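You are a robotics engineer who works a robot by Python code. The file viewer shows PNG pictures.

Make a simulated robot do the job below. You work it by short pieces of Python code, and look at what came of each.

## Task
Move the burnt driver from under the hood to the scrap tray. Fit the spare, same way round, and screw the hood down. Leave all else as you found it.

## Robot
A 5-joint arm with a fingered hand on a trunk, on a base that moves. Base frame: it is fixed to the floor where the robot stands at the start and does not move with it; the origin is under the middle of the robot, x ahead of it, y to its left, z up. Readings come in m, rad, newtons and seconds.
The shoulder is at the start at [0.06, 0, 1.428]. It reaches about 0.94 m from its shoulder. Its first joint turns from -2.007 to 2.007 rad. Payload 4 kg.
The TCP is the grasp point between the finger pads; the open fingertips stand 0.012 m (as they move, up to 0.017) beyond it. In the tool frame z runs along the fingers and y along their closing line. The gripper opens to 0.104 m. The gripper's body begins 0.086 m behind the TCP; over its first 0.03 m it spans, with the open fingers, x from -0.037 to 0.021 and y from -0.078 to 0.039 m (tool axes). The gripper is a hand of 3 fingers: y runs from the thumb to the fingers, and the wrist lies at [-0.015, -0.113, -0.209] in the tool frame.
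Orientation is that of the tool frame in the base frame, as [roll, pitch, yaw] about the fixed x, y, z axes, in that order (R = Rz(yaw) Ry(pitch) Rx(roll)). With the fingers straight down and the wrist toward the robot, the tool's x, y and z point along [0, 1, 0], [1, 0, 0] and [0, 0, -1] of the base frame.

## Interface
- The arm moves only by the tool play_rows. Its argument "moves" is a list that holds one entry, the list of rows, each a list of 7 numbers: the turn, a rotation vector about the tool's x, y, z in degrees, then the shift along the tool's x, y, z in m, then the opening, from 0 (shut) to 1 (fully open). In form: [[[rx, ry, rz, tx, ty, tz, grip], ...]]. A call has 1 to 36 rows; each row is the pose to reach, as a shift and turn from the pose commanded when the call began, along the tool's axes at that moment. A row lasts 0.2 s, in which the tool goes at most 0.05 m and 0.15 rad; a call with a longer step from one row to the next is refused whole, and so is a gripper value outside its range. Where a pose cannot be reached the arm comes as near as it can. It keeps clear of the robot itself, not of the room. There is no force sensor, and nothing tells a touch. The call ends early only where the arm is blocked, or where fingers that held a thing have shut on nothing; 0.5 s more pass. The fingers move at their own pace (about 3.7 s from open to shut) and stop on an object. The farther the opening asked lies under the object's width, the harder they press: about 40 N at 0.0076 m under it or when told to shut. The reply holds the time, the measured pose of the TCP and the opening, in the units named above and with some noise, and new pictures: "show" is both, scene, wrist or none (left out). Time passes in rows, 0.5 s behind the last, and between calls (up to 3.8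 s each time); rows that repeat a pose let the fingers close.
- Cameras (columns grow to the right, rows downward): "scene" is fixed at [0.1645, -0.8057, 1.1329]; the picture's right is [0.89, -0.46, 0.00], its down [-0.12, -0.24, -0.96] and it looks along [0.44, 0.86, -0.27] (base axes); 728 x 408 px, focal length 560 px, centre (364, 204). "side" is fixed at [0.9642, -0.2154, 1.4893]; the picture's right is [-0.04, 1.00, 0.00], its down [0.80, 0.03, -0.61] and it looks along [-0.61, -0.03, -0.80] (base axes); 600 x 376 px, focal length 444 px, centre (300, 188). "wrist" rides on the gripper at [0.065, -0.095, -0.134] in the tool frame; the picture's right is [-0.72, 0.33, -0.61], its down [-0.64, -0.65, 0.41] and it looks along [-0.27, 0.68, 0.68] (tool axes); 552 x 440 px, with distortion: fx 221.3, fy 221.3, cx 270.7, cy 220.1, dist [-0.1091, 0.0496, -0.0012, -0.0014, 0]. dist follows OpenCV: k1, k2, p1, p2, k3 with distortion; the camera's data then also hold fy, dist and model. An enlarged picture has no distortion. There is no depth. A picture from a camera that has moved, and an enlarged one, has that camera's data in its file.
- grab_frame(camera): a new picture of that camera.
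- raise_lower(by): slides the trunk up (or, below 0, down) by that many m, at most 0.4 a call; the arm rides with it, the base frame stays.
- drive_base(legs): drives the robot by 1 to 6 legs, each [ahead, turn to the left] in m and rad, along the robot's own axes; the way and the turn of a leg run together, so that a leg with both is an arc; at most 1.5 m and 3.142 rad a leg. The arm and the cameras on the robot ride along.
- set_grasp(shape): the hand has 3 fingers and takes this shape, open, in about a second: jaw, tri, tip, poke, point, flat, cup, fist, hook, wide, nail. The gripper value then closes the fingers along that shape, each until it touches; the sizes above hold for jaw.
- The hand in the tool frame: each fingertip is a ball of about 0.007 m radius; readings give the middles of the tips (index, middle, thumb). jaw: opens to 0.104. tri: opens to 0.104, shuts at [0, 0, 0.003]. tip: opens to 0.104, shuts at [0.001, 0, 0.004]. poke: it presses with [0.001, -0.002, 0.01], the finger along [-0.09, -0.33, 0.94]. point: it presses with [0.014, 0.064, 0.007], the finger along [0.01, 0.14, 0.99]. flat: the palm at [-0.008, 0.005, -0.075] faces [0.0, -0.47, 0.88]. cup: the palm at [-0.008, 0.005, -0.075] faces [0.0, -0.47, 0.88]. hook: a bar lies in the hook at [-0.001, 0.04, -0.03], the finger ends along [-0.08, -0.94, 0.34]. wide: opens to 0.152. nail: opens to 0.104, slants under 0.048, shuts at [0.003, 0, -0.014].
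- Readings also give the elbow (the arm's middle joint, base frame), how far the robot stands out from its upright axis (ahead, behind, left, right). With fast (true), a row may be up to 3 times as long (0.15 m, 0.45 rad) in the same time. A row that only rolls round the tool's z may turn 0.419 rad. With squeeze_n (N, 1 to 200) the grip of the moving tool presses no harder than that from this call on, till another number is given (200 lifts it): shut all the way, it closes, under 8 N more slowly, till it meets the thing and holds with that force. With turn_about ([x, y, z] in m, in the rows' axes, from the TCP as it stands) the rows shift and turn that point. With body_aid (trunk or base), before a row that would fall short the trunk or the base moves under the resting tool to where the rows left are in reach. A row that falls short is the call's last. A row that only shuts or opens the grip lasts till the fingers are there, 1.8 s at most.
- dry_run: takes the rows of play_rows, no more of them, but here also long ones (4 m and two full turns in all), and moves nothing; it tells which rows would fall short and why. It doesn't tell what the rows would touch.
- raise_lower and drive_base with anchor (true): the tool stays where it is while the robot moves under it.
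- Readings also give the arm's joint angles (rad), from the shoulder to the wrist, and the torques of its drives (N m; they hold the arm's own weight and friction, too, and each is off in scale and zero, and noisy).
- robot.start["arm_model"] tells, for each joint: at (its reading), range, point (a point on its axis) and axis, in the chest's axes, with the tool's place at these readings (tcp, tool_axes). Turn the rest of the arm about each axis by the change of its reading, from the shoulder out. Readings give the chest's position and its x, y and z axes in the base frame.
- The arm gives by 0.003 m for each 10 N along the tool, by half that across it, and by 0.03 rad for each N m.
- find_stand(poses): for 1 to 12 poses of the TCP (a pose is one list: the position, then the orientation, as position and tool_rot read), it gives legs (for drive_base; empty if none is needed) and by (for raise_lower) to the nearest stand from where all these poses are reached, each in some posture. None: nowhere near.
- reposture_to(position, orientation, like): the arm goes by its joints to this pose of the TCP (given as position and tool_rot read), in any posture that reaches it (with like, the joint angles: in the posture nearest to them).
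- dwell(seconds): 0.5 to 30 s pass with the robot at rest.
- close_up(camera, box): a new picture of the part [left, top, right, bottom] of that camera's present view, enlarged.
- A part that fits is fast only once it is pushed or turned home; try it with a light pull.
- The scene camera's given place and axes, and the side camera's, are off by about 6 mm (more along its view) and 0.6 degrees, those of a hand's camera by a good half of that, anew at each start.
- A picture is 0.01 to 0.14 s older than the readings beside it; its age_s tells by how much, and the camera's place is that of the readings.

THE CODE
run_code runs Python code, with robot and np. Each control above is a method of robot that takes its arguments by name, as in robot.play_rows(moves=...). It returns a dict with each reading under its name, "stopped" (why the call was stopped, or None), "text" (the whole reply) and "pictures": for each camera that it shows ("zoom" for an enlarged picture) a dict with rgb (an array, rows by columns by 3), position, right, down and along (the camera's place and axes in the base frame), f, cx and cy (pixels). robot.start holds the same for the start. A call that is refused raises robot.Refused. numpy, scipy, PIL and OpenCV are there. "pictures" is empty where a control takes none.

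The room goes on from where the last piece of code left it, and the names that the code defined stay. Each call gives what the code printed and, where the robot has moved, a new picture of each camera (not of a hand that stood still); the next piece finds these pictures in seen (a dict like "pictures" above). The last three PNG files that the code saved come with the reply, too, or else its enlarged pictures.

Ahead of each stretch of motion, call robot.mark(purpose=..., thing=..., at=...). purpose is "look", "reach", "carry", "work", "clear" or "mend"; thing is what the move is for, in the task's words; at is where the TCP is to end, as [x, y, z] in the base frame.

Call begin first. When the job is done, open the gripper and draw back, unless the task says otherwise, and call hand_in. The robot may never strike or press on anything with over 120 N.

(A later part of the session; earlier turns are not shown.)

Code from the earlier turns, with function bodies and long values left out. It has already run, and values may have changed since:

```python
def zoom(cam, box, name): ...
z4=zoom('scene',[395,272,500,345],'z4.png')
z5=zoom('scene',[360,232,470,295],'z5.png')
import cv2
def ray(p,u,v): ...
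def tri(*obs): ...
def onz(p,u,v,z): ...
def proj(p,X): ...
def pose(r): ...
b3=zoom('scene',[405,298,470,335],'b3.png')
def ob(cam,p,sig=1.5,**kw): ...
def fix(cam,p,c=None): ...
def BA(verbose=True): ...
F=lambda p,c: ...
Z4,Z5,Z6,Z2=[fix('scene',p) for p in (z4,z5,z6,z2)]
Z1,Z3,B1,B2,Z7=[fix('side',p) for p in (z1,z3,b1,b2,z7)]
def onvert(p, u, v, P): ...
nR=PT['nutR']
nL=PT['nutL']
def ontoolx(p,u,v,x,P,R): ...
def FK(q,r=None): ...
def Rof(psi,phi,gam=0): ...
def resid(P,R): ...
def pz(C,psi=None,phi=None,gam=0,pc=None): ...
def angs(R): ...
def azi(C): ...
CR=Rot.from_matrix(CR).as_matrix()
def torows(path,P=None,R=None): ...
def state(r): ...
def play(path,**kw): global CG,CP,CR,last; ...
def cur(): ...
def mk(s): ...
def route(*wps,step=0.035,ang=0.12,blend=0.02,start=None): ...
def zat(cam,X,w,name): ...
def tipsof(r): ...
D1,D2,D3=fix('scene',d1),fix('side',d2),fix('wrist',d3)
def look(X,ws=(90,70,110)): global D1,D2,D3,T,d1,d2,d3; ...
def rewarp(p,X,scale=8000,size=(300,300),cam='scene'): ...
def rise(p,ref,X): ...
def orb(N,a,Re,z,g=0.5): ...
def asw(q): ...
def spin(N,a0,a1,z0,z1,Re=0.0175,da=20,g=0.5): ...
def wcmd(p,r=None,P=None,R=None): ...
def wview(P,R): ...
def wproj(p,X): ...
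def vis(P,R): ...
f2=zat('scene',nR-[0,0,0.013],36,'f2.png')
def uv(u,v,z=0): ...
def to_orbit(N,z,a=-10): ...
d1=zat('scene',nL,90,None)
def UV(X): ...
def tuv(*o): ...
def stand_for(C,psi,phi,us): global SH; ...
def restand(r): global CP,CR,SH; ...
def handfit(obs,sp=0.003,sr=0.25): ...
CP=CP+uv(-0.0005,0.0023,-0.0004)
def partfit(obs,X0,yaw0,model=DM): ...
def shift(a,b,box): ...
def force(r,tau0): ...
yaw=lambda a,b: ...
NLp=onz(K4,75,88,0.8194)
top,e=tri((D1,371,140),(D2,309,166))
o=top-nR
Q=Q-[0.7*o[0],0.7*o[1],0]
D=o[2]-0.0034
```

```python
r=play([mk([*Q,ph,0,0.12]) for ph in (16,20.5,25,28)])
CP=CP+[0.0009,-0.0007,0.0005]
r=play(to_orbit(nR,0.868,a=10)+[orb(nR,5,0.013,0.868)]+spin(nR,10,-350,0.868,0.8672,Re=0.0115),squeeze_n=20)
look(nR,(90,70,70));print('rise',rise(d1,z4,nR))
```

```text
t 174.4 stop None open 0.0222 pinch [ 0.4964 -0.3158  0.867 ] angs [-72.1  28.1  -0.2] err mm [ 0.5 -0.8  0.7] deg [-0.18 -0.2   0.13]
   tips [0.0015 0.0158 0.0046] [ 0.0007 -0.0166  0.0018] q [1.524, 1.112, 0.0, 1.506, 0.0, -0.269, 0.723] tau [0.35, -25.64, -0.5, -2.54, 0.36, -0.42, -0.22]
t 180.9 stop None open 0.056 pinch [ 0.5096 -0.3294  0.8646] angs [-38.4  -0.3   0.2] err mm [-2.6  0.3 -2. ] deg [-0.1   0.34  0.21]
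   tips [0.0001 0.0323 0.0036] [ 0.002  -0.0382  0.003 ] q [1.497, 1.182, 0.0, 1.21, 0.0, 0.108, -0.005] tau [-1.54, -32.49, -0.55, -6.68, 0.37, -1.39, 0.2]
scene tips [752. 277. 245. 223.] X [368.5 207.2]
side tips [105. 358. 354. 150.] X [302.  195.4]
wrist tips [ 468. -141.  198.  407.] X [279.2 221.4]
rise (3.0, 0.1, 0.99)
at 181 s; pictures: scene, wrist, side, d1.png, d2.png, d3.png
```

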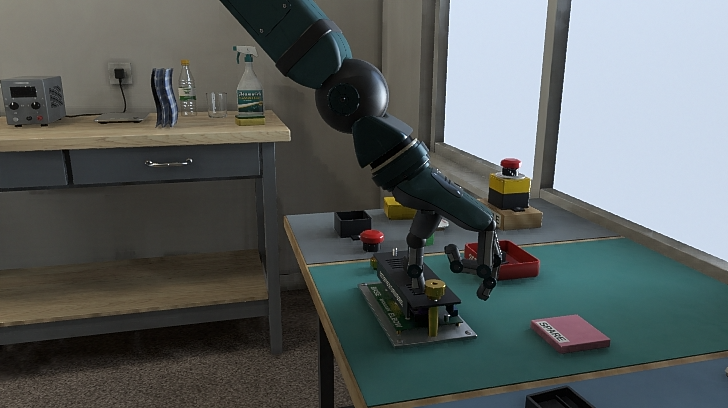

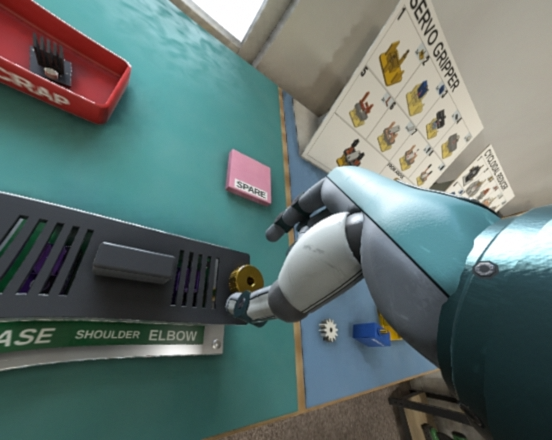

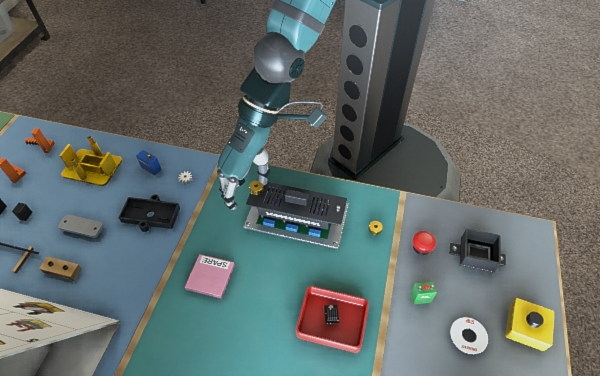

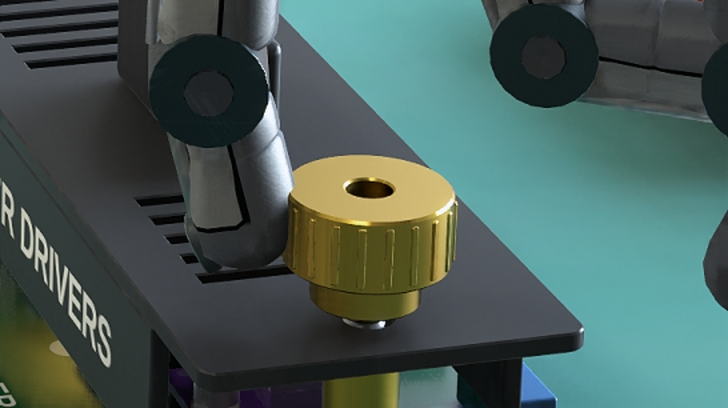

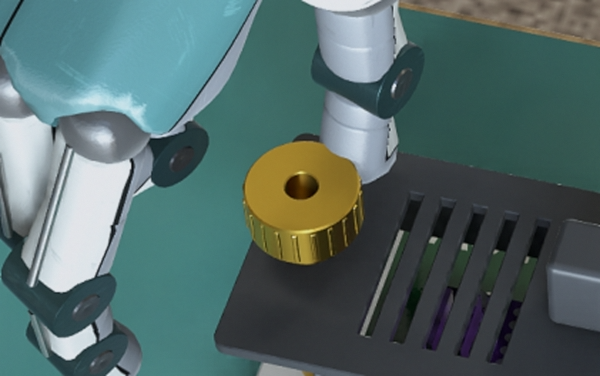

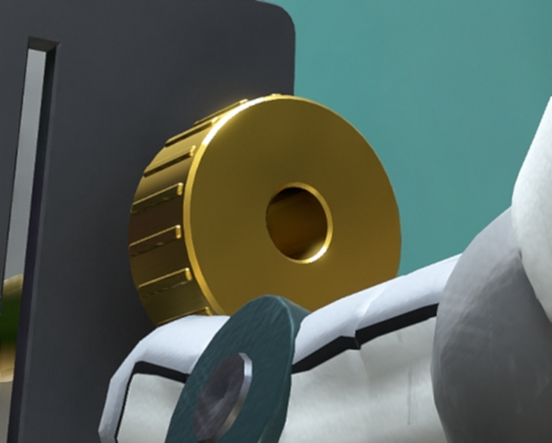

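```python
r=play(spin(nR,10,-710,0.8675,0.8662,Re=0.0115))
d1=zat('scene',nR,90,None);m=rise(d1,z4,nR);print('rise',m)
r=play(spin(nR,10,-350,0.8662,0.8655,Re=0.0115))
look(nR,(90,70,70));print('rise',rise(d1,z4,nR))
```

```text
t 188.6 stop None open 0.0558 pinch [ 0.511  -0.3286  0.8654] angs [-38.5  -0.1   0.1] err mm [-1.6  1.  -0.3] deg [0.01 0.11 0.16]
   tips [0.0001 0.0323 0.0036] [ 0.0026 -0.0378  0.0028] q [1.496, 1.183, 0.0, 1.21, 0.0, 0.106, -0.002] tau [-0.55, -33.01, -0.57, -7.43, 0.38, -1.75, 0.12]
rise (1.05, 0.06, 0.98)
t 192.7 stop None open 0.0566 pinch [ 0.5085 -0.329   0.8647] angs [-38.5  -0.2   0.3] err mm [-3.3  1.9 -0.5] deg [0.03 0.31 0.16]
   tips [0.0001 0.0323 0.0036] [-0.0003 -0.0375  0.0024] q [1.496, 1.185, 0.0, 1.204, 0.0, 0.11, -0.002] tau [-1.77, -32.42, -0.58, -7.14, 0.38, -1.53, 0.2]
scene tips [741. 276. 238. 223.] X [368.5 207.2]
side tips [113. 356. 352. 143.] X [302.  195.4]
wrist tips [ 452. -134.  211.  421.] X [279.7 219.7]
rise (0.17, 0.04, 0.99)
at 193 s; pictures: scene, wrist, side, d1.png, d2.png, d3.png
```

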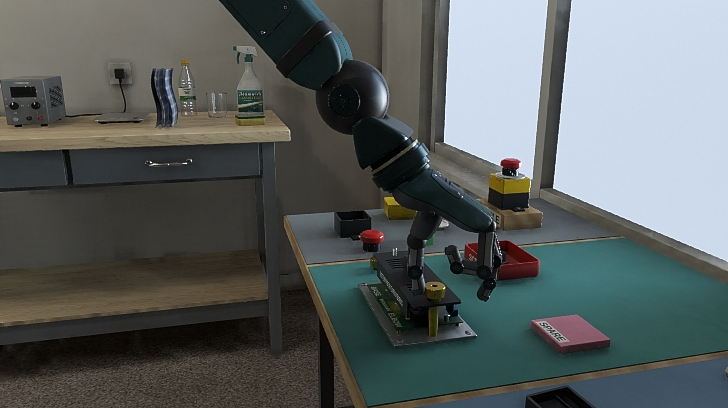

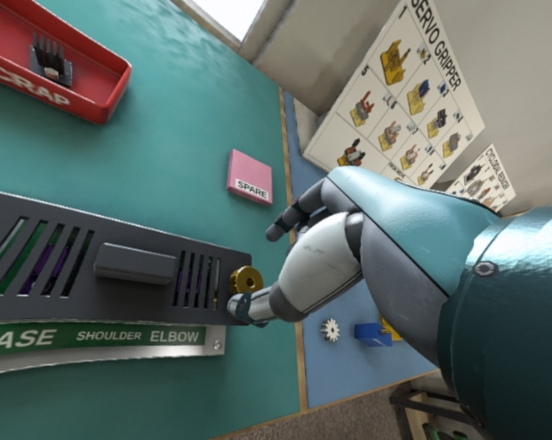

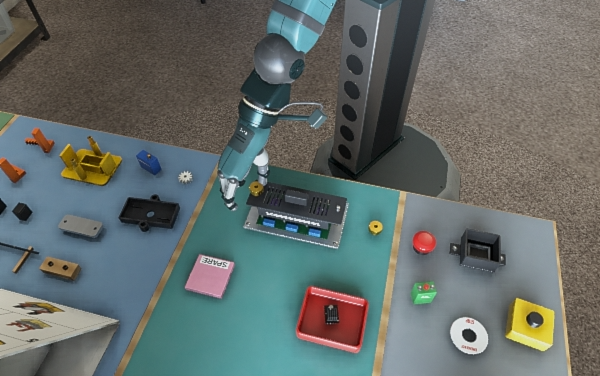

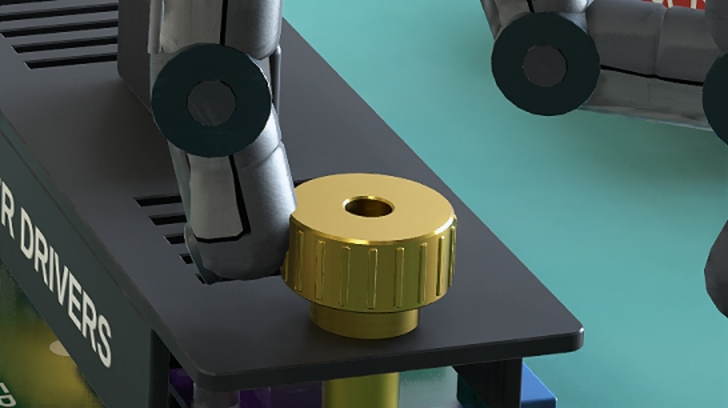

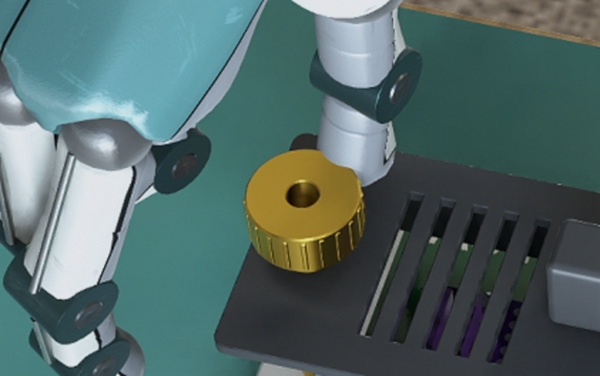

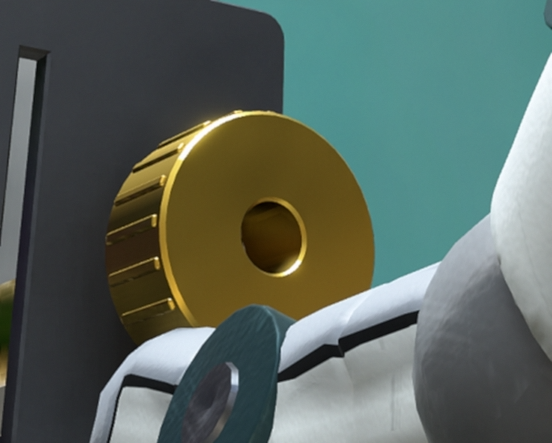

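```python
def knurl(p,N,lo=-55,hi=55):
    """phase (deg, mod 18) of the 20 ribs as seen in the fixed picture p"""
    a0=np.degrees(np.arctan2(*(p['position']-N)[1::-1]));A=np.arange(a0+lo,a0+hi,0.25)
    I=p['rgb'][...,0].astype(np.float32);rows=[]
    for dz in np.linspace(-0.003,-0.008,12):
        X=N+np.c_[0.0122*np.cos(np.radians(A)),0.0122*np.sin(np.radians(A)),np.full(len(A),dz)];q=proj(p,X).astype(np.float32)
        rows.append(cv2.remap(I,q[None,:,0],q[None,:,1],cv2.INTER_LINEAR)[0])
    g=np.mean(rows,0);g=np.abs(g-cv2.GaussianBlur(g[None],(0,0),8)[0])
    c=(g*np.exp(20j*np.radians(A))).sum();return round(float(np.degrees(np.angle(c))/20%18),1),round(float(abs(c)/g.sum()),2)
print('start',knurl(Z4,nR),knurl(B1,nR),'now',knurl(D1,nR),knurl(D2,nR))
GZ=0.8648
path=route([nR[0],nR[1],GZ,-12,0,0.46],[nR[0],nR[1],GZ,-38,0,0.33],ang=0.13)+[mk([nR[0],nR[1],GZ,-38,0,0.12])]
r=play(path,squeeze_n=22)
d1=zat('scene',nR,90,'m1.png');print('gripped',rise(d1,z4,nR),knurl(fix('scene',d1),nR,-20,55))
r=play(route([nR[0],nR[1],GZ,13,0,0.12],ang=0.13))
look(nR,(90,70,70));print('rise',rise(d1,z4,nR),knurl(D1,nR,-50,40),knurl(D2,nR,-20,55))
```

```text
start (3.5, 0.31) (5.0, 0.45) now (3.9, 0.37) (5.9, 0.42)
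t 196.2 stop None open 0.0212 pinch [ 0.4968 -0.3172  0.8658] angs [  3.7 -38.2   0.1] err mm [-0.6 -0.7  0. ] deg [-0.17  0.11 -0.  ]
   tips [0.0004 0.0158 0.0031] [-0.0002 -0.016   0.0019] q [1.443, 1.114, 0.0, 1.522, 0.0, -0.387, -0.918] tau [0.76, -27.62, -0.5, -2.94, 0.38, -0.58, -0.2]
gripped (0.13, -0.02, 0.96) (4.6, 0.31)
t 199.0 stop None open 0.0193 pinch [ 0.4967 -0.3167  0.8651] angs [-56.3  13.    0. ] err mm [-0.8 -0.4  0. ] deg [ 0.03  0.01 -0.12]
   tips [0.0013 0.0163 0.0036] [ 0.0009 -0.0161  0.0018] q [1.511, 1.119, 0.0, 1.391, 0.0, -0.047, 0.367] tau [-0.11, -26.21, -0.43, -2.44, 0.39, -0.15, -0.18]
scene tips [475. 258. 260. 202.] X [368.5 207.2]
side tips [232. 238. 368. 166.] X [302.  195.4]
wrist tips [321. 124. 218. 371.] X [277.5 224.6]
rise (0.05, 0.08, 0.96) (7.8, 0.4) (6.5, 0.44)
at 199 s; pictures: scene, wrist, side, d1.png, d2.png, d3.png
```

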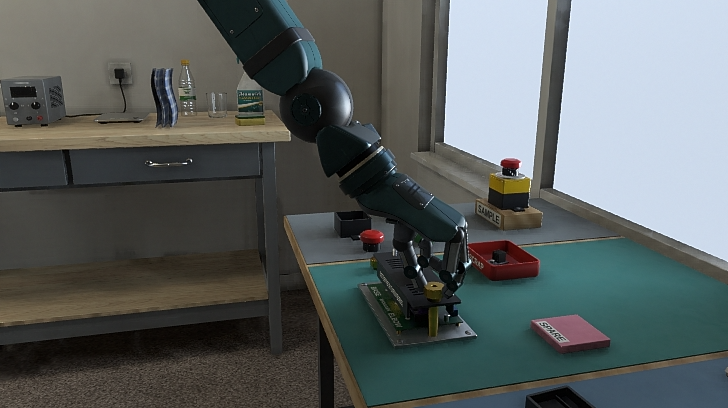

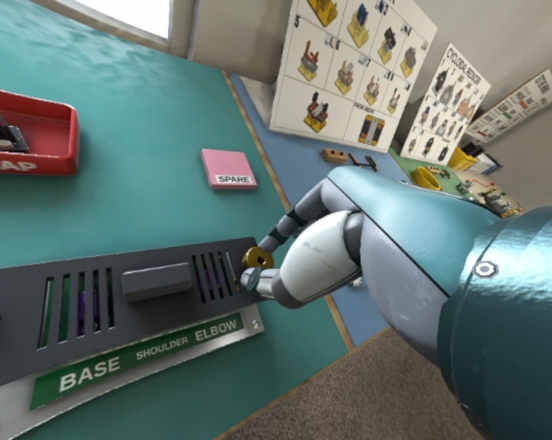

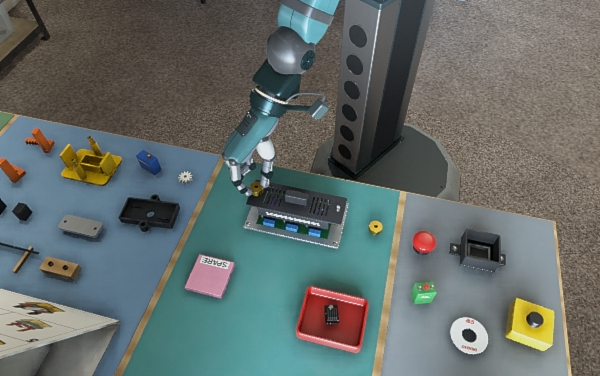

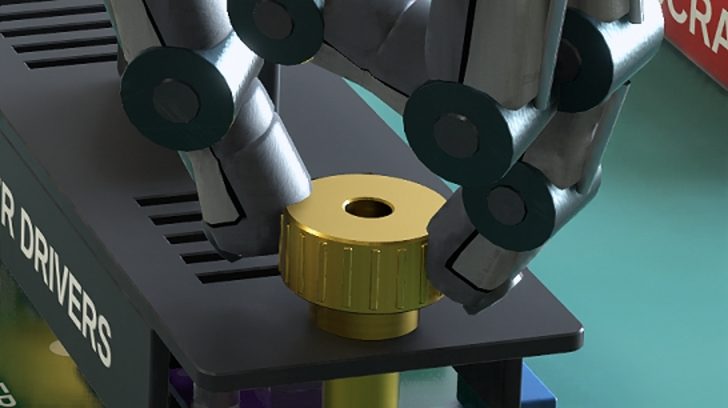

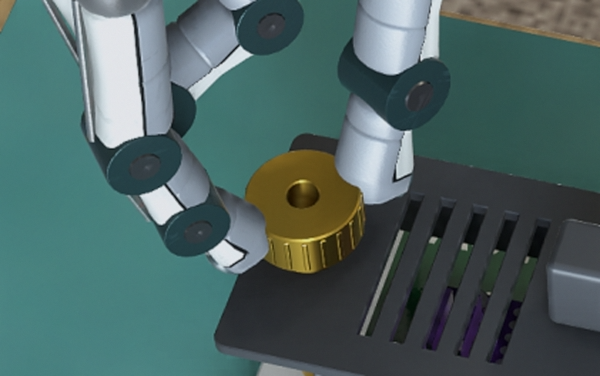

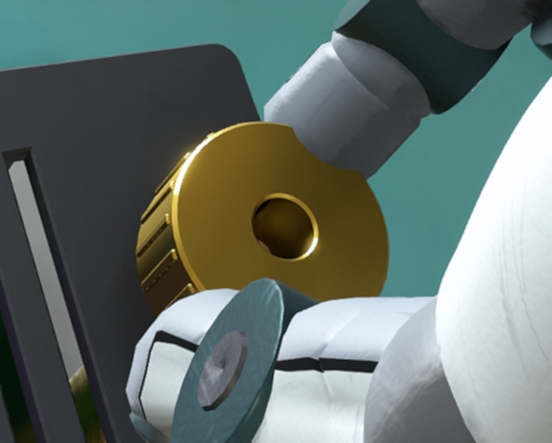

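```python
ph0=13
for ph in (20,28,38):
    r=play([mk([nR[0],nR[1],GZ,p_,0,0.12]) for p_ in ((ph0+ph)/2,ph)]);ph0=ph
    d2=zat('side',nR,70,None);print('phi',ph,'knurl',knurl(fix('side',d2),nR,-20,50))
look(nR,(90,70,70))
```

```text
t 199.8 stop None open 0.0192 pinch [ 0.4964 -0.3173  0.865 ] angs [-64.4  20.1  -0.1] err mm [-1.  -1.  -0.1] deg [-0.08 -0.16 -0.02]
   tips [0.0013 0.0163 0.0036] [ 0.0009 -0.0161  0.0018] q [1.518, 1.112, 0.0, 1.447, 0.0, -0.143, 0.545] tau [0.1, -26.41, -0.44, -2.57, 0.36, -0.22, -0.17]
phi 20 knurl (15.9, 0.46)
t 200.5 stop None open 0.0195 pinch [ 0.4966 -0.3173  0.8648] angs [-72.1  28.1  -0.3] err mm [-0.7 -1.  -0.3] deg [-0.28 -0.23  0.11]
   tips [0.0013 0.0163 0.0036] [ 0.0009 -0.0161  0.0018] q [1.524, 1.117, 0.0, 1.504, 0.0, -0.271, 0.723] tau [-0.01, -25.44, -0.62, -2.62, 0.37, -0.36, -0.2]
phi 28 knurl (8.6, 0.43)
t 201.3 stop None open 0.0195 pinch [ 0.496  -0.3159  0.8656] angs [-79.5  37.9  -0.2] err mm [-1.2  0.4  0.6] deg [-0.18  0.1   0.19]
   tips [0.0013 0.0163 0.0036] [ 0.0009 -0.0161  0.0018] q [1.527, 1.138, 0.0, 1.564, 0.0, -0.454, 0.913] tau [-0.28, -24.68, -0.63, -2.4, 0.37, -0.45, -0.19]
phi 38 knurl (1.5, 0.47)
scene tips [445. 266. 278. 185.] X [368.5 207.2]
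side tips [226. 211. 382. 185.] X [302.  195.4]
wrist tips [338. 129. 236. 378.] X [280.  224.9]
at 201 s; pictures: scene, wrist, side, d1.png, d2.png, d3.png
```

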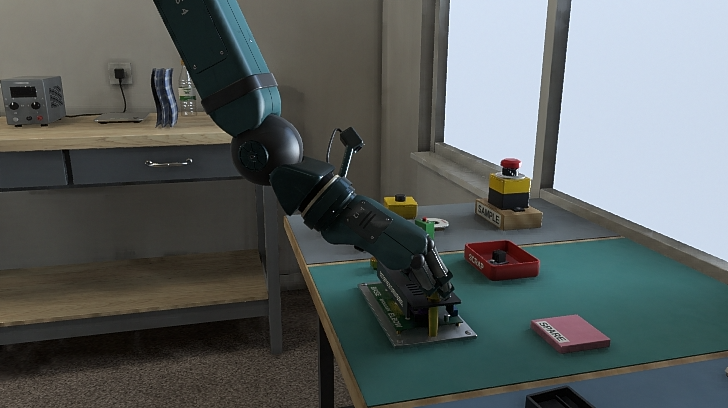

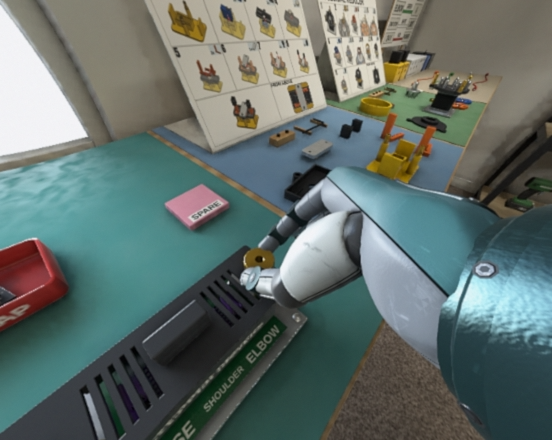

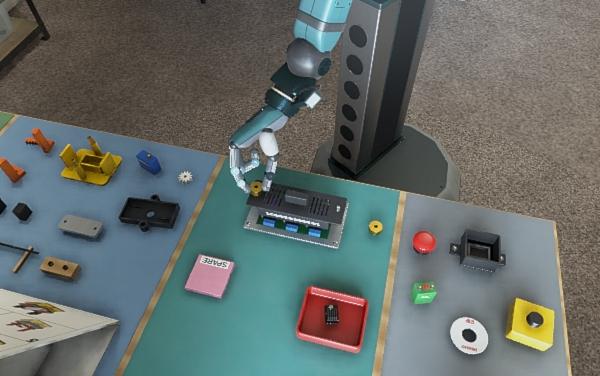

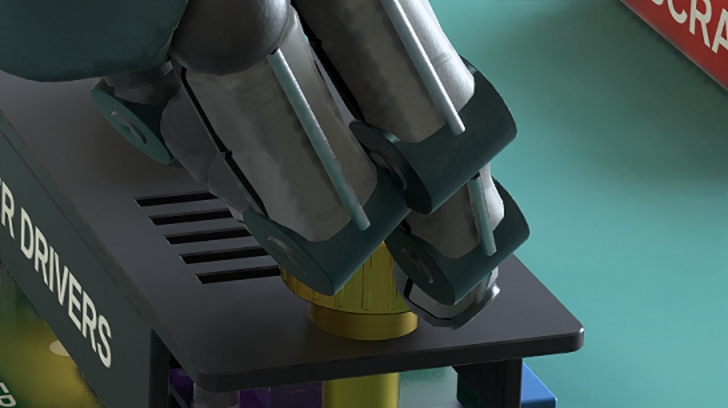

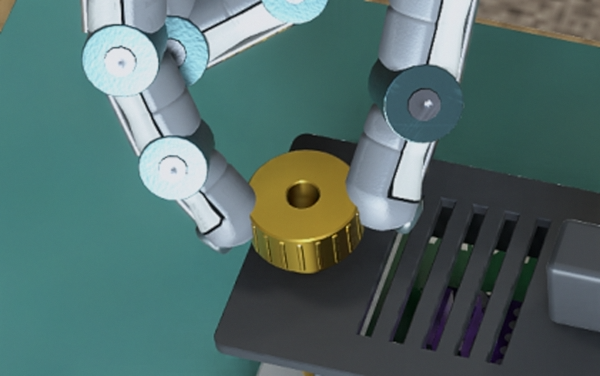

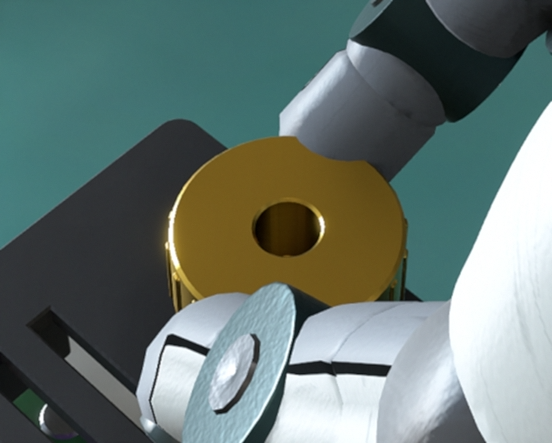

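```python
s=[nR[0],nR[1],GZ,38,0,0.31]
r=play([mk(s)]+route([nR[0],nR[1],GZ-0.0007,-10,0,0.31],start=s,ang=0.14)+[mk([nR[0],nR[1],GZ-0.0007,-10,0,0.12])])
def track(N,ref):
    global d1,d2
    d1=zat('scene',N,90,None);d2=zat('side',N,70,None)
    k=knurl(fix('scene',d1),N,-35,35),knurl(fix('side',d2),N,0,55);print('   psi',angs(CR)[0].round(1),'rise',rise(d1,ref,N),'knurl',k);return k
k=track(nR,z4);ph0=-10
for ph in (-3,4,11):
    r=play([mk([nR[0],nR[1],GZ-0.0007,p_,0,0.12]) for p_ in ((ph0+ph)/2,ph)]);ph0=ph
    k=track(nR,z4)
look(nR,(90,70,70))
```

```text
t 206.0 stop None open 0.0222 pinch [ 0.4987 -0.3168  0.8636] angs [-24.7 -10.   -0.1] err mm [ 1.  -0.1 -0.7] deg [-0.09 -0.12 -0.09]
   tips [0.0013 0.0163 0.0036] [-0.0002 -0.0152  0.002 ] q [1.478, 1.129, 0.0, 1.34, 0.0, 0.005, -0.284] tau [0.34, -29.1, -0.47, -4.03, 0.37, -0.4, -0.16]
   psi -24.6 rise (-0.02, 0.03, 0.97) knurl ((3.4, 0.5), (17.8, 0.58))
t 206.8 stop None open 0.0212 pinch [ 0.4988 -0.3167  0.8636] angs [-34.3  -3.    0.1] err mm [ 1.2  0.1 -0.7] deg [0.05 0.14 0.03]
   tips [0.0013 0.0163 0.0036] [-0.0002 -0.0152  0.002 ] q [1.489, 1.133, 0.0, 1.325, 0.0, 0.04, -0.089] tau [0.35, -28.59, -0.52, -4.22, 0.39, -0.53, -0.15]
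   psi -34.3 rise (-0.05, 0.04, 0.98) knurl ((13.1, 0.55), (10.4, 0.54))
t 207.6 stop None open 0.0214 pinch [ 0.4981 -0.3164  0.8643] angs [-44.1   4.    0. ] err mm [ 1.4  0.4 -0.3] deg [0.03 0.02 0.07]
   tips [0.0013 0.0163 0.0036] [-0.0011 -0.0163  0.0013] q [1.499, 1.129, 0.0, 1.34, 0.0, 0.023, 0.115] tau [0.66, -29.62, -0.53, -5.15, 0.35, -0.75, -0.08]
   psi -44.2 rise (-0.05, 0.08, 0.96) knurl ((4.6, 0.53), (1.4, 0.58))
t 208.4 stop None open 0.0214 pinch [ 0.4964 -0.3168  0.8635] angs [-53.7  11.2  -0.1] err mm [-0.2  0.  -1. ] deg [-0.02 -0.23 -0.07]
   tips [0.0013 0.0163 0.0036] [-0.0011 -0.0163  0.0013] q [1.51, 1.124, 0.0, 1.377, 0.0, -0.031, 0.314] tau [0.21, -27.58, -0.54, -4.05, 0.39, -0.46, -0.16]
   psi -53.6 rise (-0.08, 0.07, 0.96) knurl ((12.2, 0.53), (10.0, 0.53))
scene tips [478. 265. 254. 217.] X [368.5 207.2]
side tips [236. 248. 364. 164.] X [302.  195.4]
wrist tips [311. 124. 226. 383.] X [281.5 221.8]
at 208 s; pictures: scene, wrist, side, d1.png, d2.png, d3.png
```

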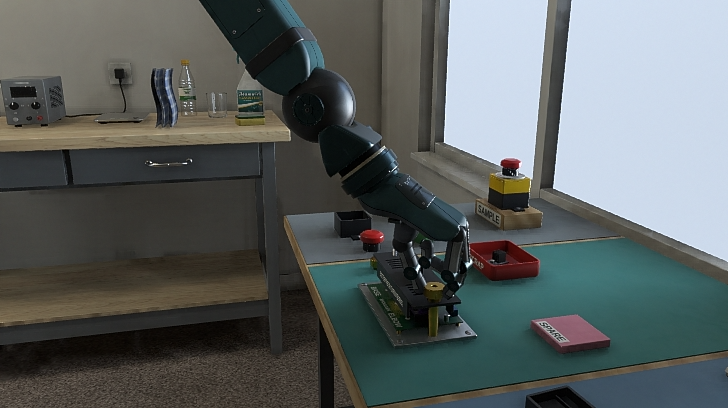

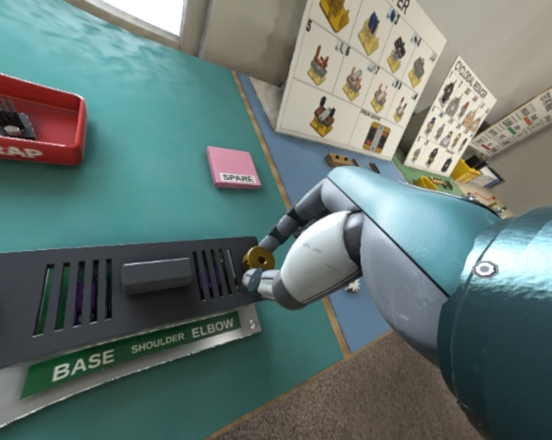

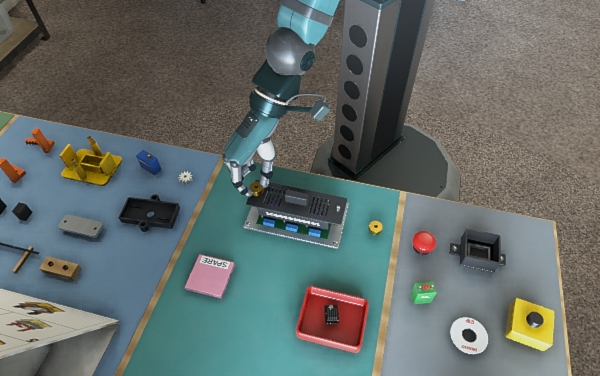

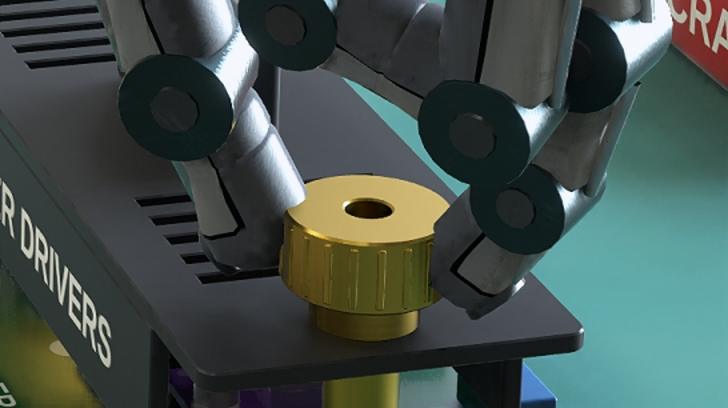

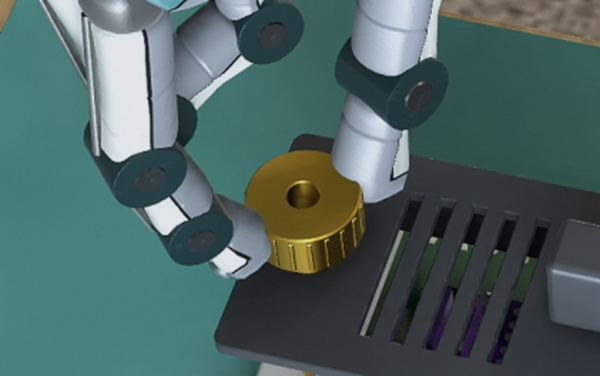

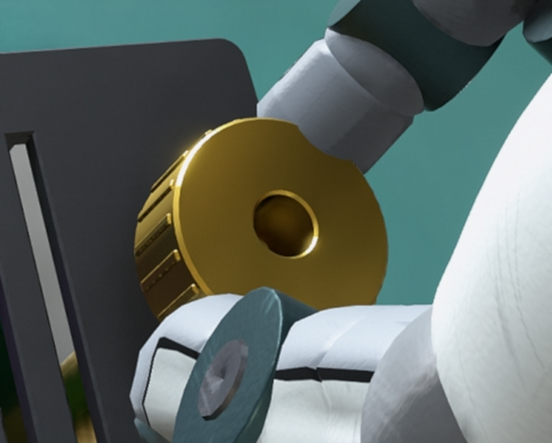

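```python
prevk=k[1][0];ps0=angs(CR)[0]
for ph in (19,28,38):
    r=play([mk([nR[0],nR[1],GZ-0.0007,p_,0,0.12]) for p_ in ((ph0+ph)/2,ph)]);ph0=ph
    k=track(nR,z4);dk=(prevk-k[1][0]+3)%18-3;dp=ps0-angs(CR)[0];print('   turned',round(dk,1),'of',round(dp,1));prevk=k[1][0];ps0=angs(CR)[0]
    if dk<0.3*dp: break
look(nR,(90,70,70))
```

```text
t 209.3 stop None open 0.0218 pinch [ 0.497  -0.3165  0.8638] angs [-63.   18.8  -0. ] err mm [-0.3 -0.2 -0.6] deg [-0.12  0.17  0.24]
   tips [0.0024 0.016  0.003 ] [-0.0002 -0.0158  0.0023] q [1.518, 1.117, 0.0, 1.436, 0.0, -0.127, 0.517] tau [0.23, -29.02, -0.55, -4.2, 0.4, -0.63, -0.04]
   psi -63.3 rise (-0.15, -0.06, 0.79) knurl ((2.7, 0.38), (1.8, 0.57))
   turned 8.2 of 9.6
t 210.4 stop None open 0.0221 pinch [ 0.4969 -0.3156  0.8637] angs [-71.9  27.7  -0.3] err mm [-0.3  0.7 -0.8] deg [-0.35  0.17  0.31]
   tips [0.0024 0.016  0.003 ] [-0.0002 -0.0158  0.0023] q [1.524, 1.121, 0.0, 1.501, 0.0, -0.267, 0.717] tau [-0.46, -27.64, -0.48, -3.4, 0.36, -0.62, -0.12]
   psi -72.2 rise (-6.34, 1.54, 0.45) knurl ((14.9, 0.32), (13.7, 0.56))
   turned 6.1 of 8.9
t 211.1 stop None open 0.0221 pinch [ 0.4969 -0.3154  0.8637] angs [-79.5  37.9  -0.2] err mm [-0.3  0.9 -0.7] deg [-0.23  0.09  0.22]
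   tips [0.0024 0.016  0.003 ] [-0.0002 -0.0158  0.0023] q [1.527, 1.138, 0.0, 1.566, 0.0, -0.456, 0.909] tau [-0.7, -26.66, -0.52, -2.65, 0.38, -0.78, -0.02]
   psi -79.7 rise (11.64, 1.15, 0.48) knurl ((6.3, 0.18), (7.3, 0.49))
   turned 6.4 of 7.5
scene tips [450. 268. 279. 205.] X [368.5 207.2]
side tips [230. 219. 383. 195.] X [302.  195.4]
wrist tips [322. 132. 232. 388.] X [279.7 221.2]
at 211 s; pictures: scene, wrist, side, d1.png, d2.png, d3.png
```

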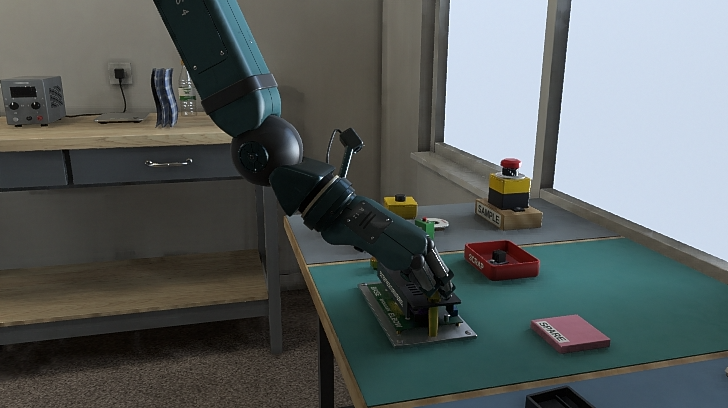

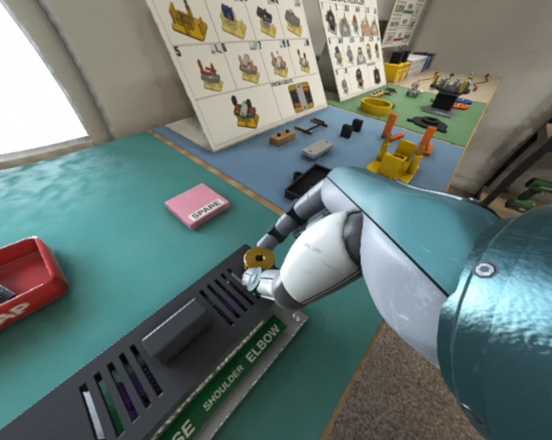

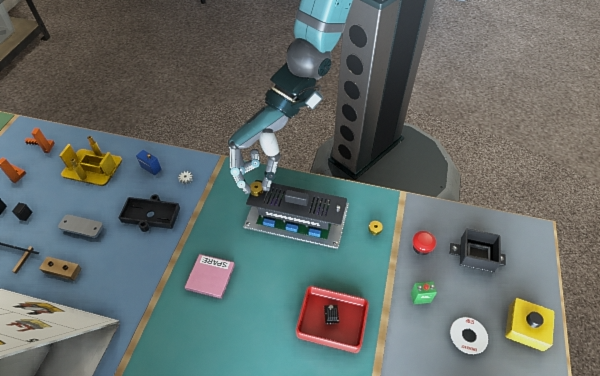

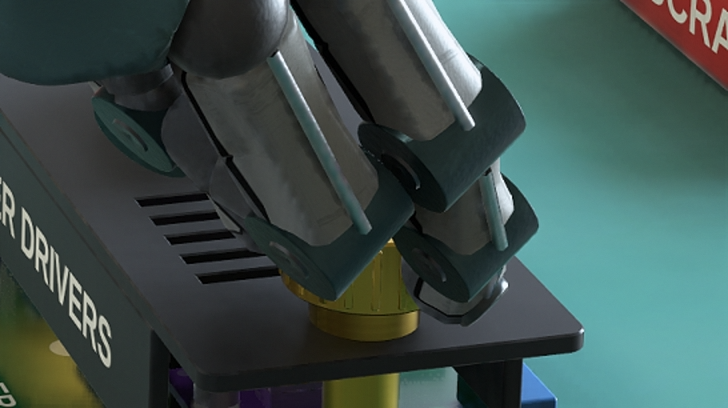

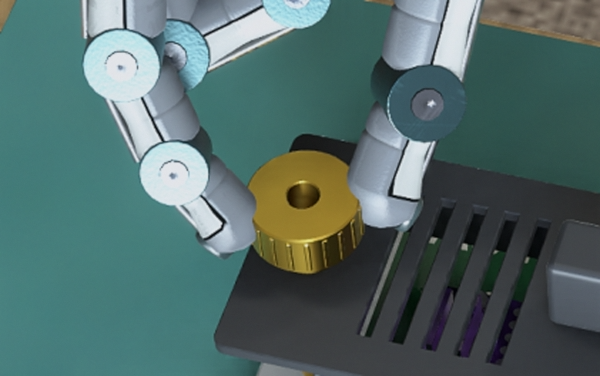

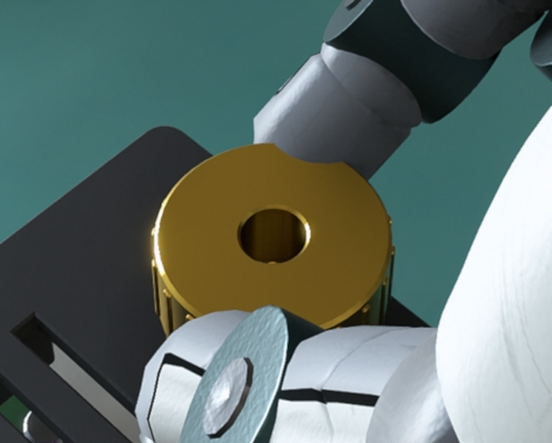

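```python
def neckedge(p,N):
    q=fix('scene',p);a0=np.arctan2(*(q['position']-N)[1::-1]);zs=np.arange(0.8495,0.8600,0.00002)
    I=p['rgb'].astype(np.float32);J=I[...,0]-I[...,2];out=[];lum=[]
    for a in a0+np.radians(np.linspace(-35,35,29)):
        X=np.c_[np.full(len(zs),N[0]+0.00775*np.cos(a)),np.full(len(zs),N[1]+0.00775*np.sin(a)),zs];u=proj(q,X).astype(np.float32)
        out.append(cv2.remap(J,u[None,:,0],u[None,:,1],cv2.INTER_LINEAR)[0])
    g=np.mean(out,0);lo=g[:30].mean();hi=g[(zs>0.8525)&(zs<0.853)].mean();i=np.argmax(g>(lo+hi)/2);return round(zs[i]*1000,2)
n1=zat('scene',nR-[0,0,0.014],40,'n1.png')
print('start',neckedge(z4,nR),neckedge(b3,nR),'now',neckedge(d1,nR),neckedge(n1,nR),'at 1.9',neckedge(f2,nR))
print('left start',neckedge(z5,nL))
```

```text
start 851.46 851.44 now 851.34 851.32 at 1.9 850.68
left start 851.64
at 211 s; pictures: n1.png
```

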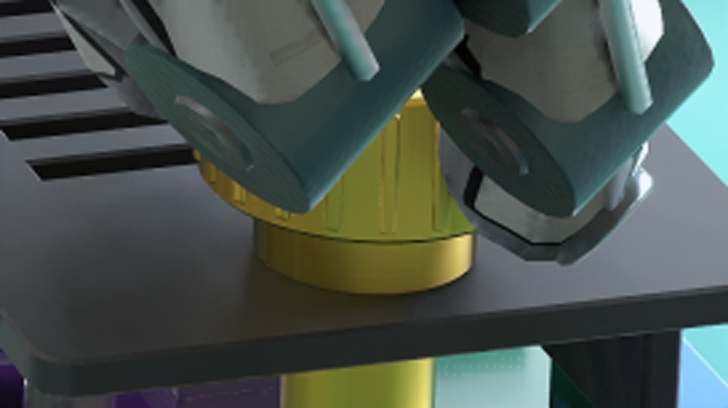

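```python
Z=GZ-0.0005
s=[nR[0],nR[1],Z,38,0,0.31]
r=play([mk(s)]+route([nR[0],nR[1],Z,-20,0,0.31],start=s,ang=0.14)+[mk([nR[0],nR[1],Z,-20,0,0.12])])
def tighten(N,ref,Z,ph0,steps):
    k0=track(N,ref);ps0=angs(CR)[0];lag=0
    for ph in steps:
        r=play([mk([N[0],N[1],Z,p_,0,0.12]) for p_ in ((ph0+ph)/2,ph)]);ph0=ph
        k=track(N,ref);c=0 if ph<15 else 1
        dk=(k0[c][0]-k[c][0]+3)%18-3;dp=ps0-angs(CR)[0];lag+=dp-dk;print('   turned',round(dk,1),'of',round(dp,1),'lag',round(lag,1));k0=k;ps0=angs(CR)[0]
        if lag>15 and dk<0.5*dp: break
    return ph0
ph0=tighten(nR,z4,Z,-20,(-12,-4,4,12,20))
look(nR,(90,70,70));print(neckedge(d1,nR))
```

```text
t 216.2 stop None open 0.02 pinch [ 0.4958 -0.318   0.8659] angs [-12.1 -20.2  -0.4] err mm [-0.6 -1.1  0.7] deg [-0.24 -0.31  0.2 ]
   tips [0.0002 0.0153 0.003 ] [-0.0007 -0.0172  0.0021] q [1.463, 1.115, 0.0, 1.395, 0.0, -0.096, -0.545] tau [0.28, -28.94, -0.47, -3.76, 0.38, -0.58, -0.12]
   psi -12.3 rise (-0.16, -0.01, 0.98) knurl ((9.1, 0.56), (12.8, 0.24))
t 217.1 stop None open 0.0195 pinch [ 0.4957 -0.3167  0.8661] angs [-22.  -11.9  -0. ] err mm [-0.3  0.8  0.9] deg [ 0.06 -0.06 -0.04]
   tips [0.0002 0.0153 0.003 ] [-0.0022 -0.0169  0.0019] q [1.473, 1.124, 0.0, 1.347, 0.0, -0.005, -0.337] tau [2.18, -27.34, -0.62, -3.08, 0.37, -0.07, -0.1]
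   psi -22.0 rise (-0.16, -0.0, 0.98) knurl ((8.3, 0.54), (5.0, 0.55))
   turned 0.8 of 9.7 lag 8.9
t 217.9 stop None open 0.0194 pinch [ 0.4947 -0.3191  0.865 ] angs [-33.   -4.   -0.3] err mm [-1.4 -1.3 -0.2] deg [-0.13 -0.29 -0.09]
   tips [0.0005 0.0151 0.0024] [-0.0029 -0.0155  0.0021] q [1.489, 1.131, 0.0, 1.33, 0.0, 0.026, -0.117] tau [-1.38, -26.21, -0.52, -2.57, 0.37, 0.06, 0.04]
   psi -32.9 rise (-0.16, 0.04, 0.98) knurl ((6.3, 0.49), (3.6, 0.53))
   turned 2.0 of 10.9 lag 17.8
scene tips [474. 241. 255. 238.] X [368.5 207.2]
side tips [249. 247. 329. 142.] X [302.  195.4]
wrist tips [324. 134. 243. 391.] X [279.6 220.4]
851.32
at 218 s; pictures: scene, wrist, side, d1.png, d2.png, d3.png
```

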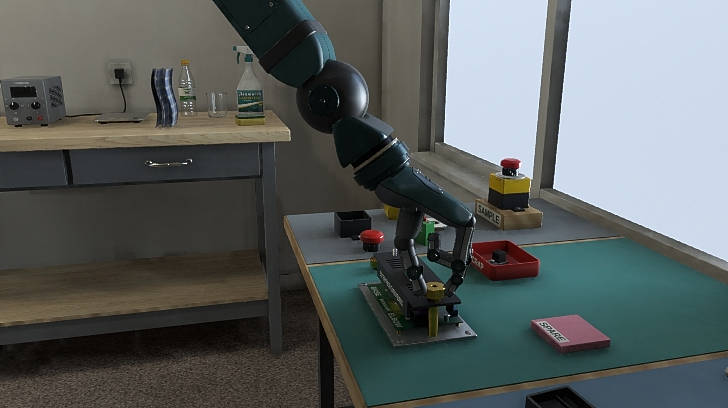

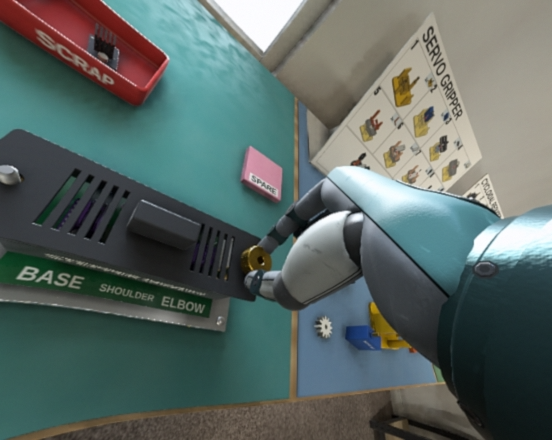

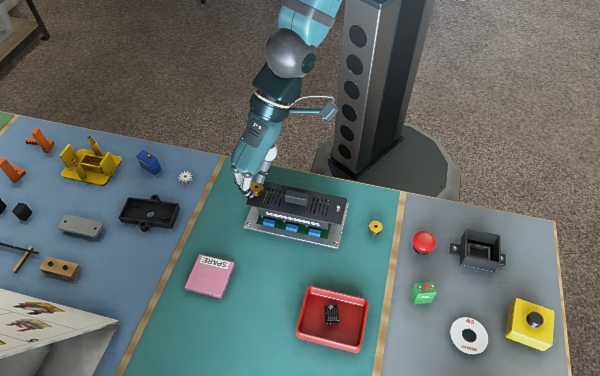

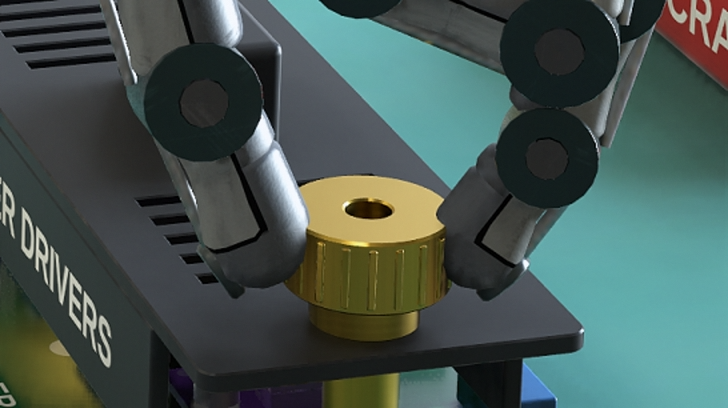

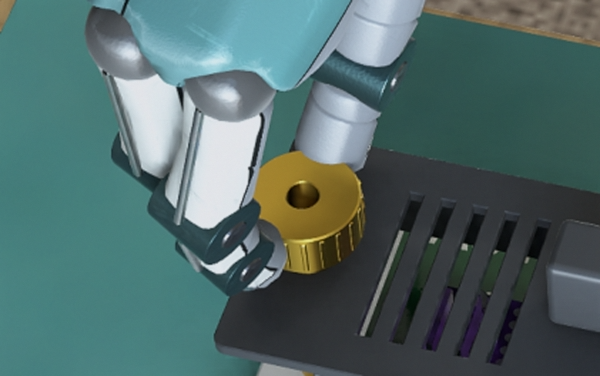

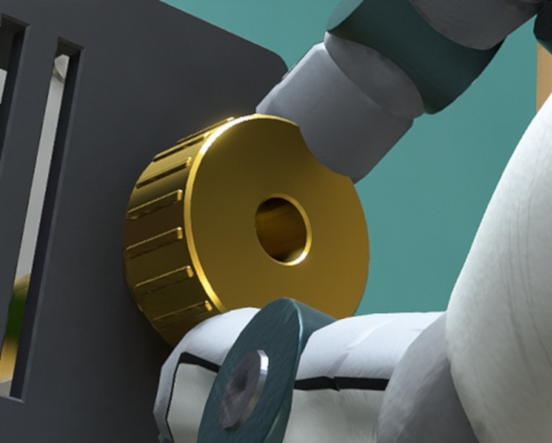

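```python
ph0=tighten(nR,z4,Z,ph0,(4,))
look(nR,(90,70,70));print(neckedge(d1,nR))
```

```text
psi -32.9 rise (-0.16, 0.04, 0.98) knurl ((6.3, 0.5), (3.6, 0.54))
t 218.7 stop None open 0.019 pinch [ 0.4942 -0.3182  0.8642] angs [-43.9   3.9  -0.1] err mm [-1.2 -1.2 -0.2] deg [-0.18 -0.03  0.23]
   tips [0.0025 0.015  0.003 ] [-0.0045 -0.0166  0.0025] q [1.501, 1.129, 0.0, 1.342, 0.0, 0.017, 0.11] tau [-2.5, -25.92, -0.57, -2.5, 0.38, -0.03, 0.15]
   psi -44.2 rise (-0.14, 0.05, 0.97) knurl ((5.3, 0.52), (1.8, 0.56))
   turned 1.0 of 11.3 lag 10.3
scene tips [474. 247. 242. 239.] X [368.5 207.2]
side tips [247. 247. 341. 144.] X [302.  195.4]
wrist tips [313. 128. 255. 414.] X [280.3 224.3]
851.3
at 219 s; pictures: scene, wrist, side, d1.png, d2.png, d3.png
```

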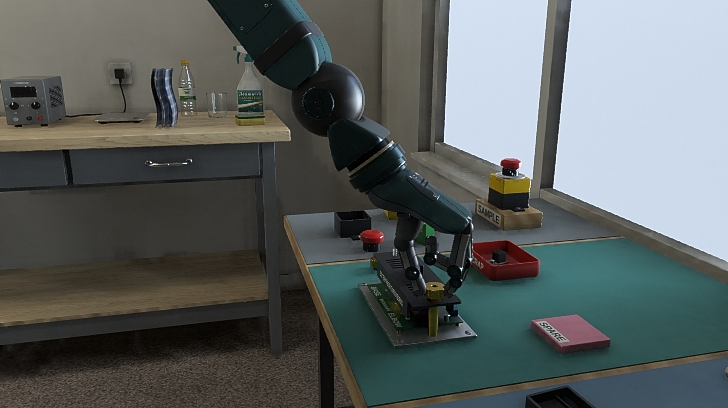

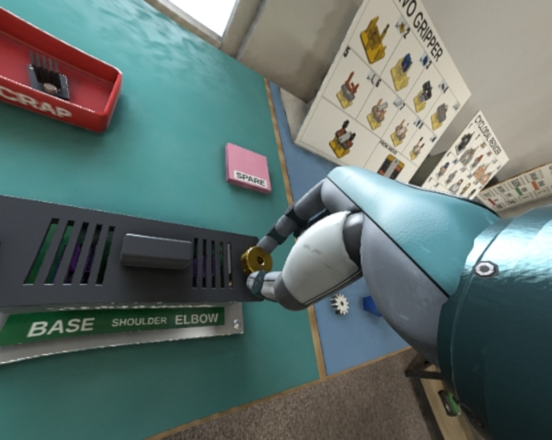

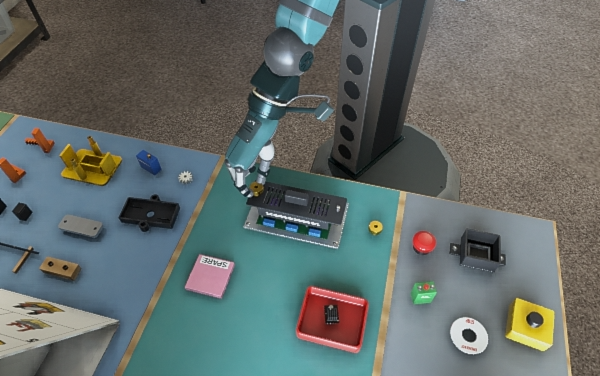

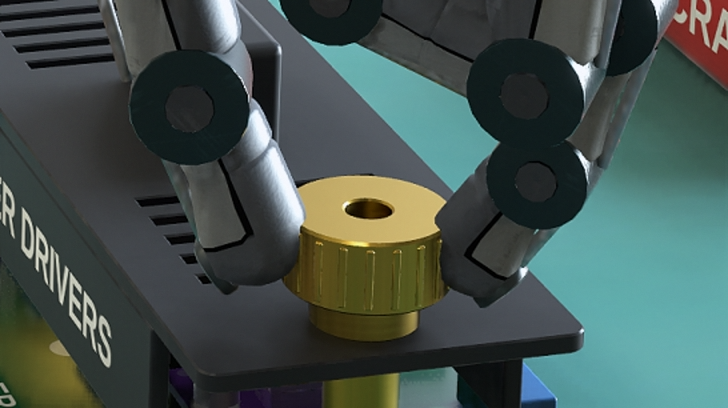

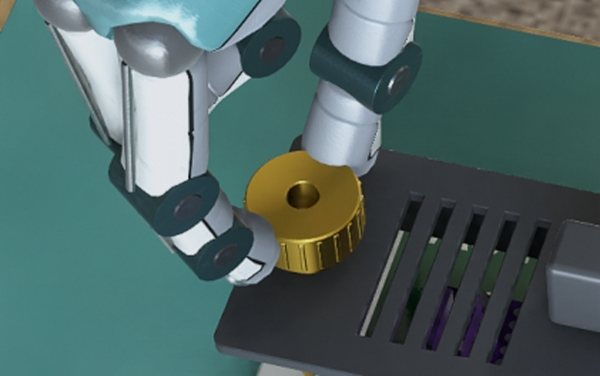

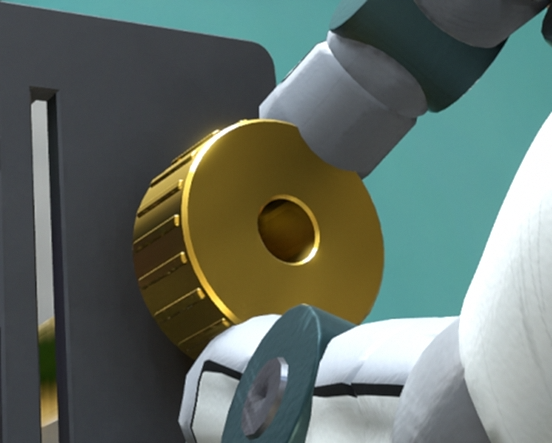

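```python
o1=zat('side',NLp,50,None);O1=fix('side',o1);print(proj(O1,NLp))
I=o1['rgb'].astype(int);ys,xs=np.nonzero((I[...,0]-I[...,2]>50));print('nut blob x',xs.min(),xs.max(),(xs.min()+xs.max())/2,'top y',ys.min(),'expected',proj(O1,NLp-[0.0117,0,0]))
GN=np.r_[NLp[:2],0.8142]
s=[nR[0],nR[1],Z,3,0,0.36]
robot.mark(purpose='clear',thing='right thumb nut',at=[float(nR[0]),float(nR[1]),0.895])
r=play([mk(s[:5]+[0.26]),mk(s)])
print(track(nR,z4))
robot.mark(purpose='reach',thing='left thumb nut',at=[float(GN[0]),float(GN[1]),0.817])
r=play(route([nR[0],nR[1],0.898,2,0,0.36],[GN[0],GN[1],0.898,0,0,0.36],[GN[0],GN[1],GN[2]+0.002,0,0,0.36],blend=0.02))
look(GN,(90,70,70))
```

```text
[301.4444 197.6874]
nut blob x 216 599 407.5 top y 0 expected [296.5999 131.2006]
t 220.0 stop None open 0.0381 pinch [ 0.4938 -0.3172  0.8636] angs [-42.7   2.8  -0. ] err mm [-2.  -0.4 -0. ] deg [-0.16  0.11  0.04]
   tips [0.0001 0.0256 0.004 ] [-0.0012 -0.0271  0.0032] q [1.501, 1.129, 0.0, 1.342, 0.0, 0.024, 0.086] tau [0.37, -28.41, -0.43, -4.41, 0.37, -0.6, -0.18]
   psi -42.8 rise (-0.03, 0.08, 0.96) knurl ((4.6, 0.46), (2.2, 0.55))
((4.6, 0.46), (2.2, 0.55))
t 222.7 stop None open 0.0377 pinch [ 0.5359 -0.1021  0.814 ] angs [-20.3   0.    0. ] err mm [-2.9  1.  -1.6] deg [0.01 0.03 0.09]
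   tips [0.0001 0.0256 0.004 ] [-0.0012 -0.0271  0.0032] q [1.175, 1.127, 0.0, 1.569, 0.0, -0.201, 0.0] tau [0.47, -27.21, -0.53, -2.75, 0.37, -0.63, -0.16]
scene tips [489. 208. 210. 218.] X [368.  208.5]
side tips [270. 282. 337.  81.] X [306.3 195.3]
wrist tips [356.  71. 185. 493.] X [281.7 223. ]
at 223 s; pictures: scene, wrist, side, d1.png, d2.png, d3.png
```

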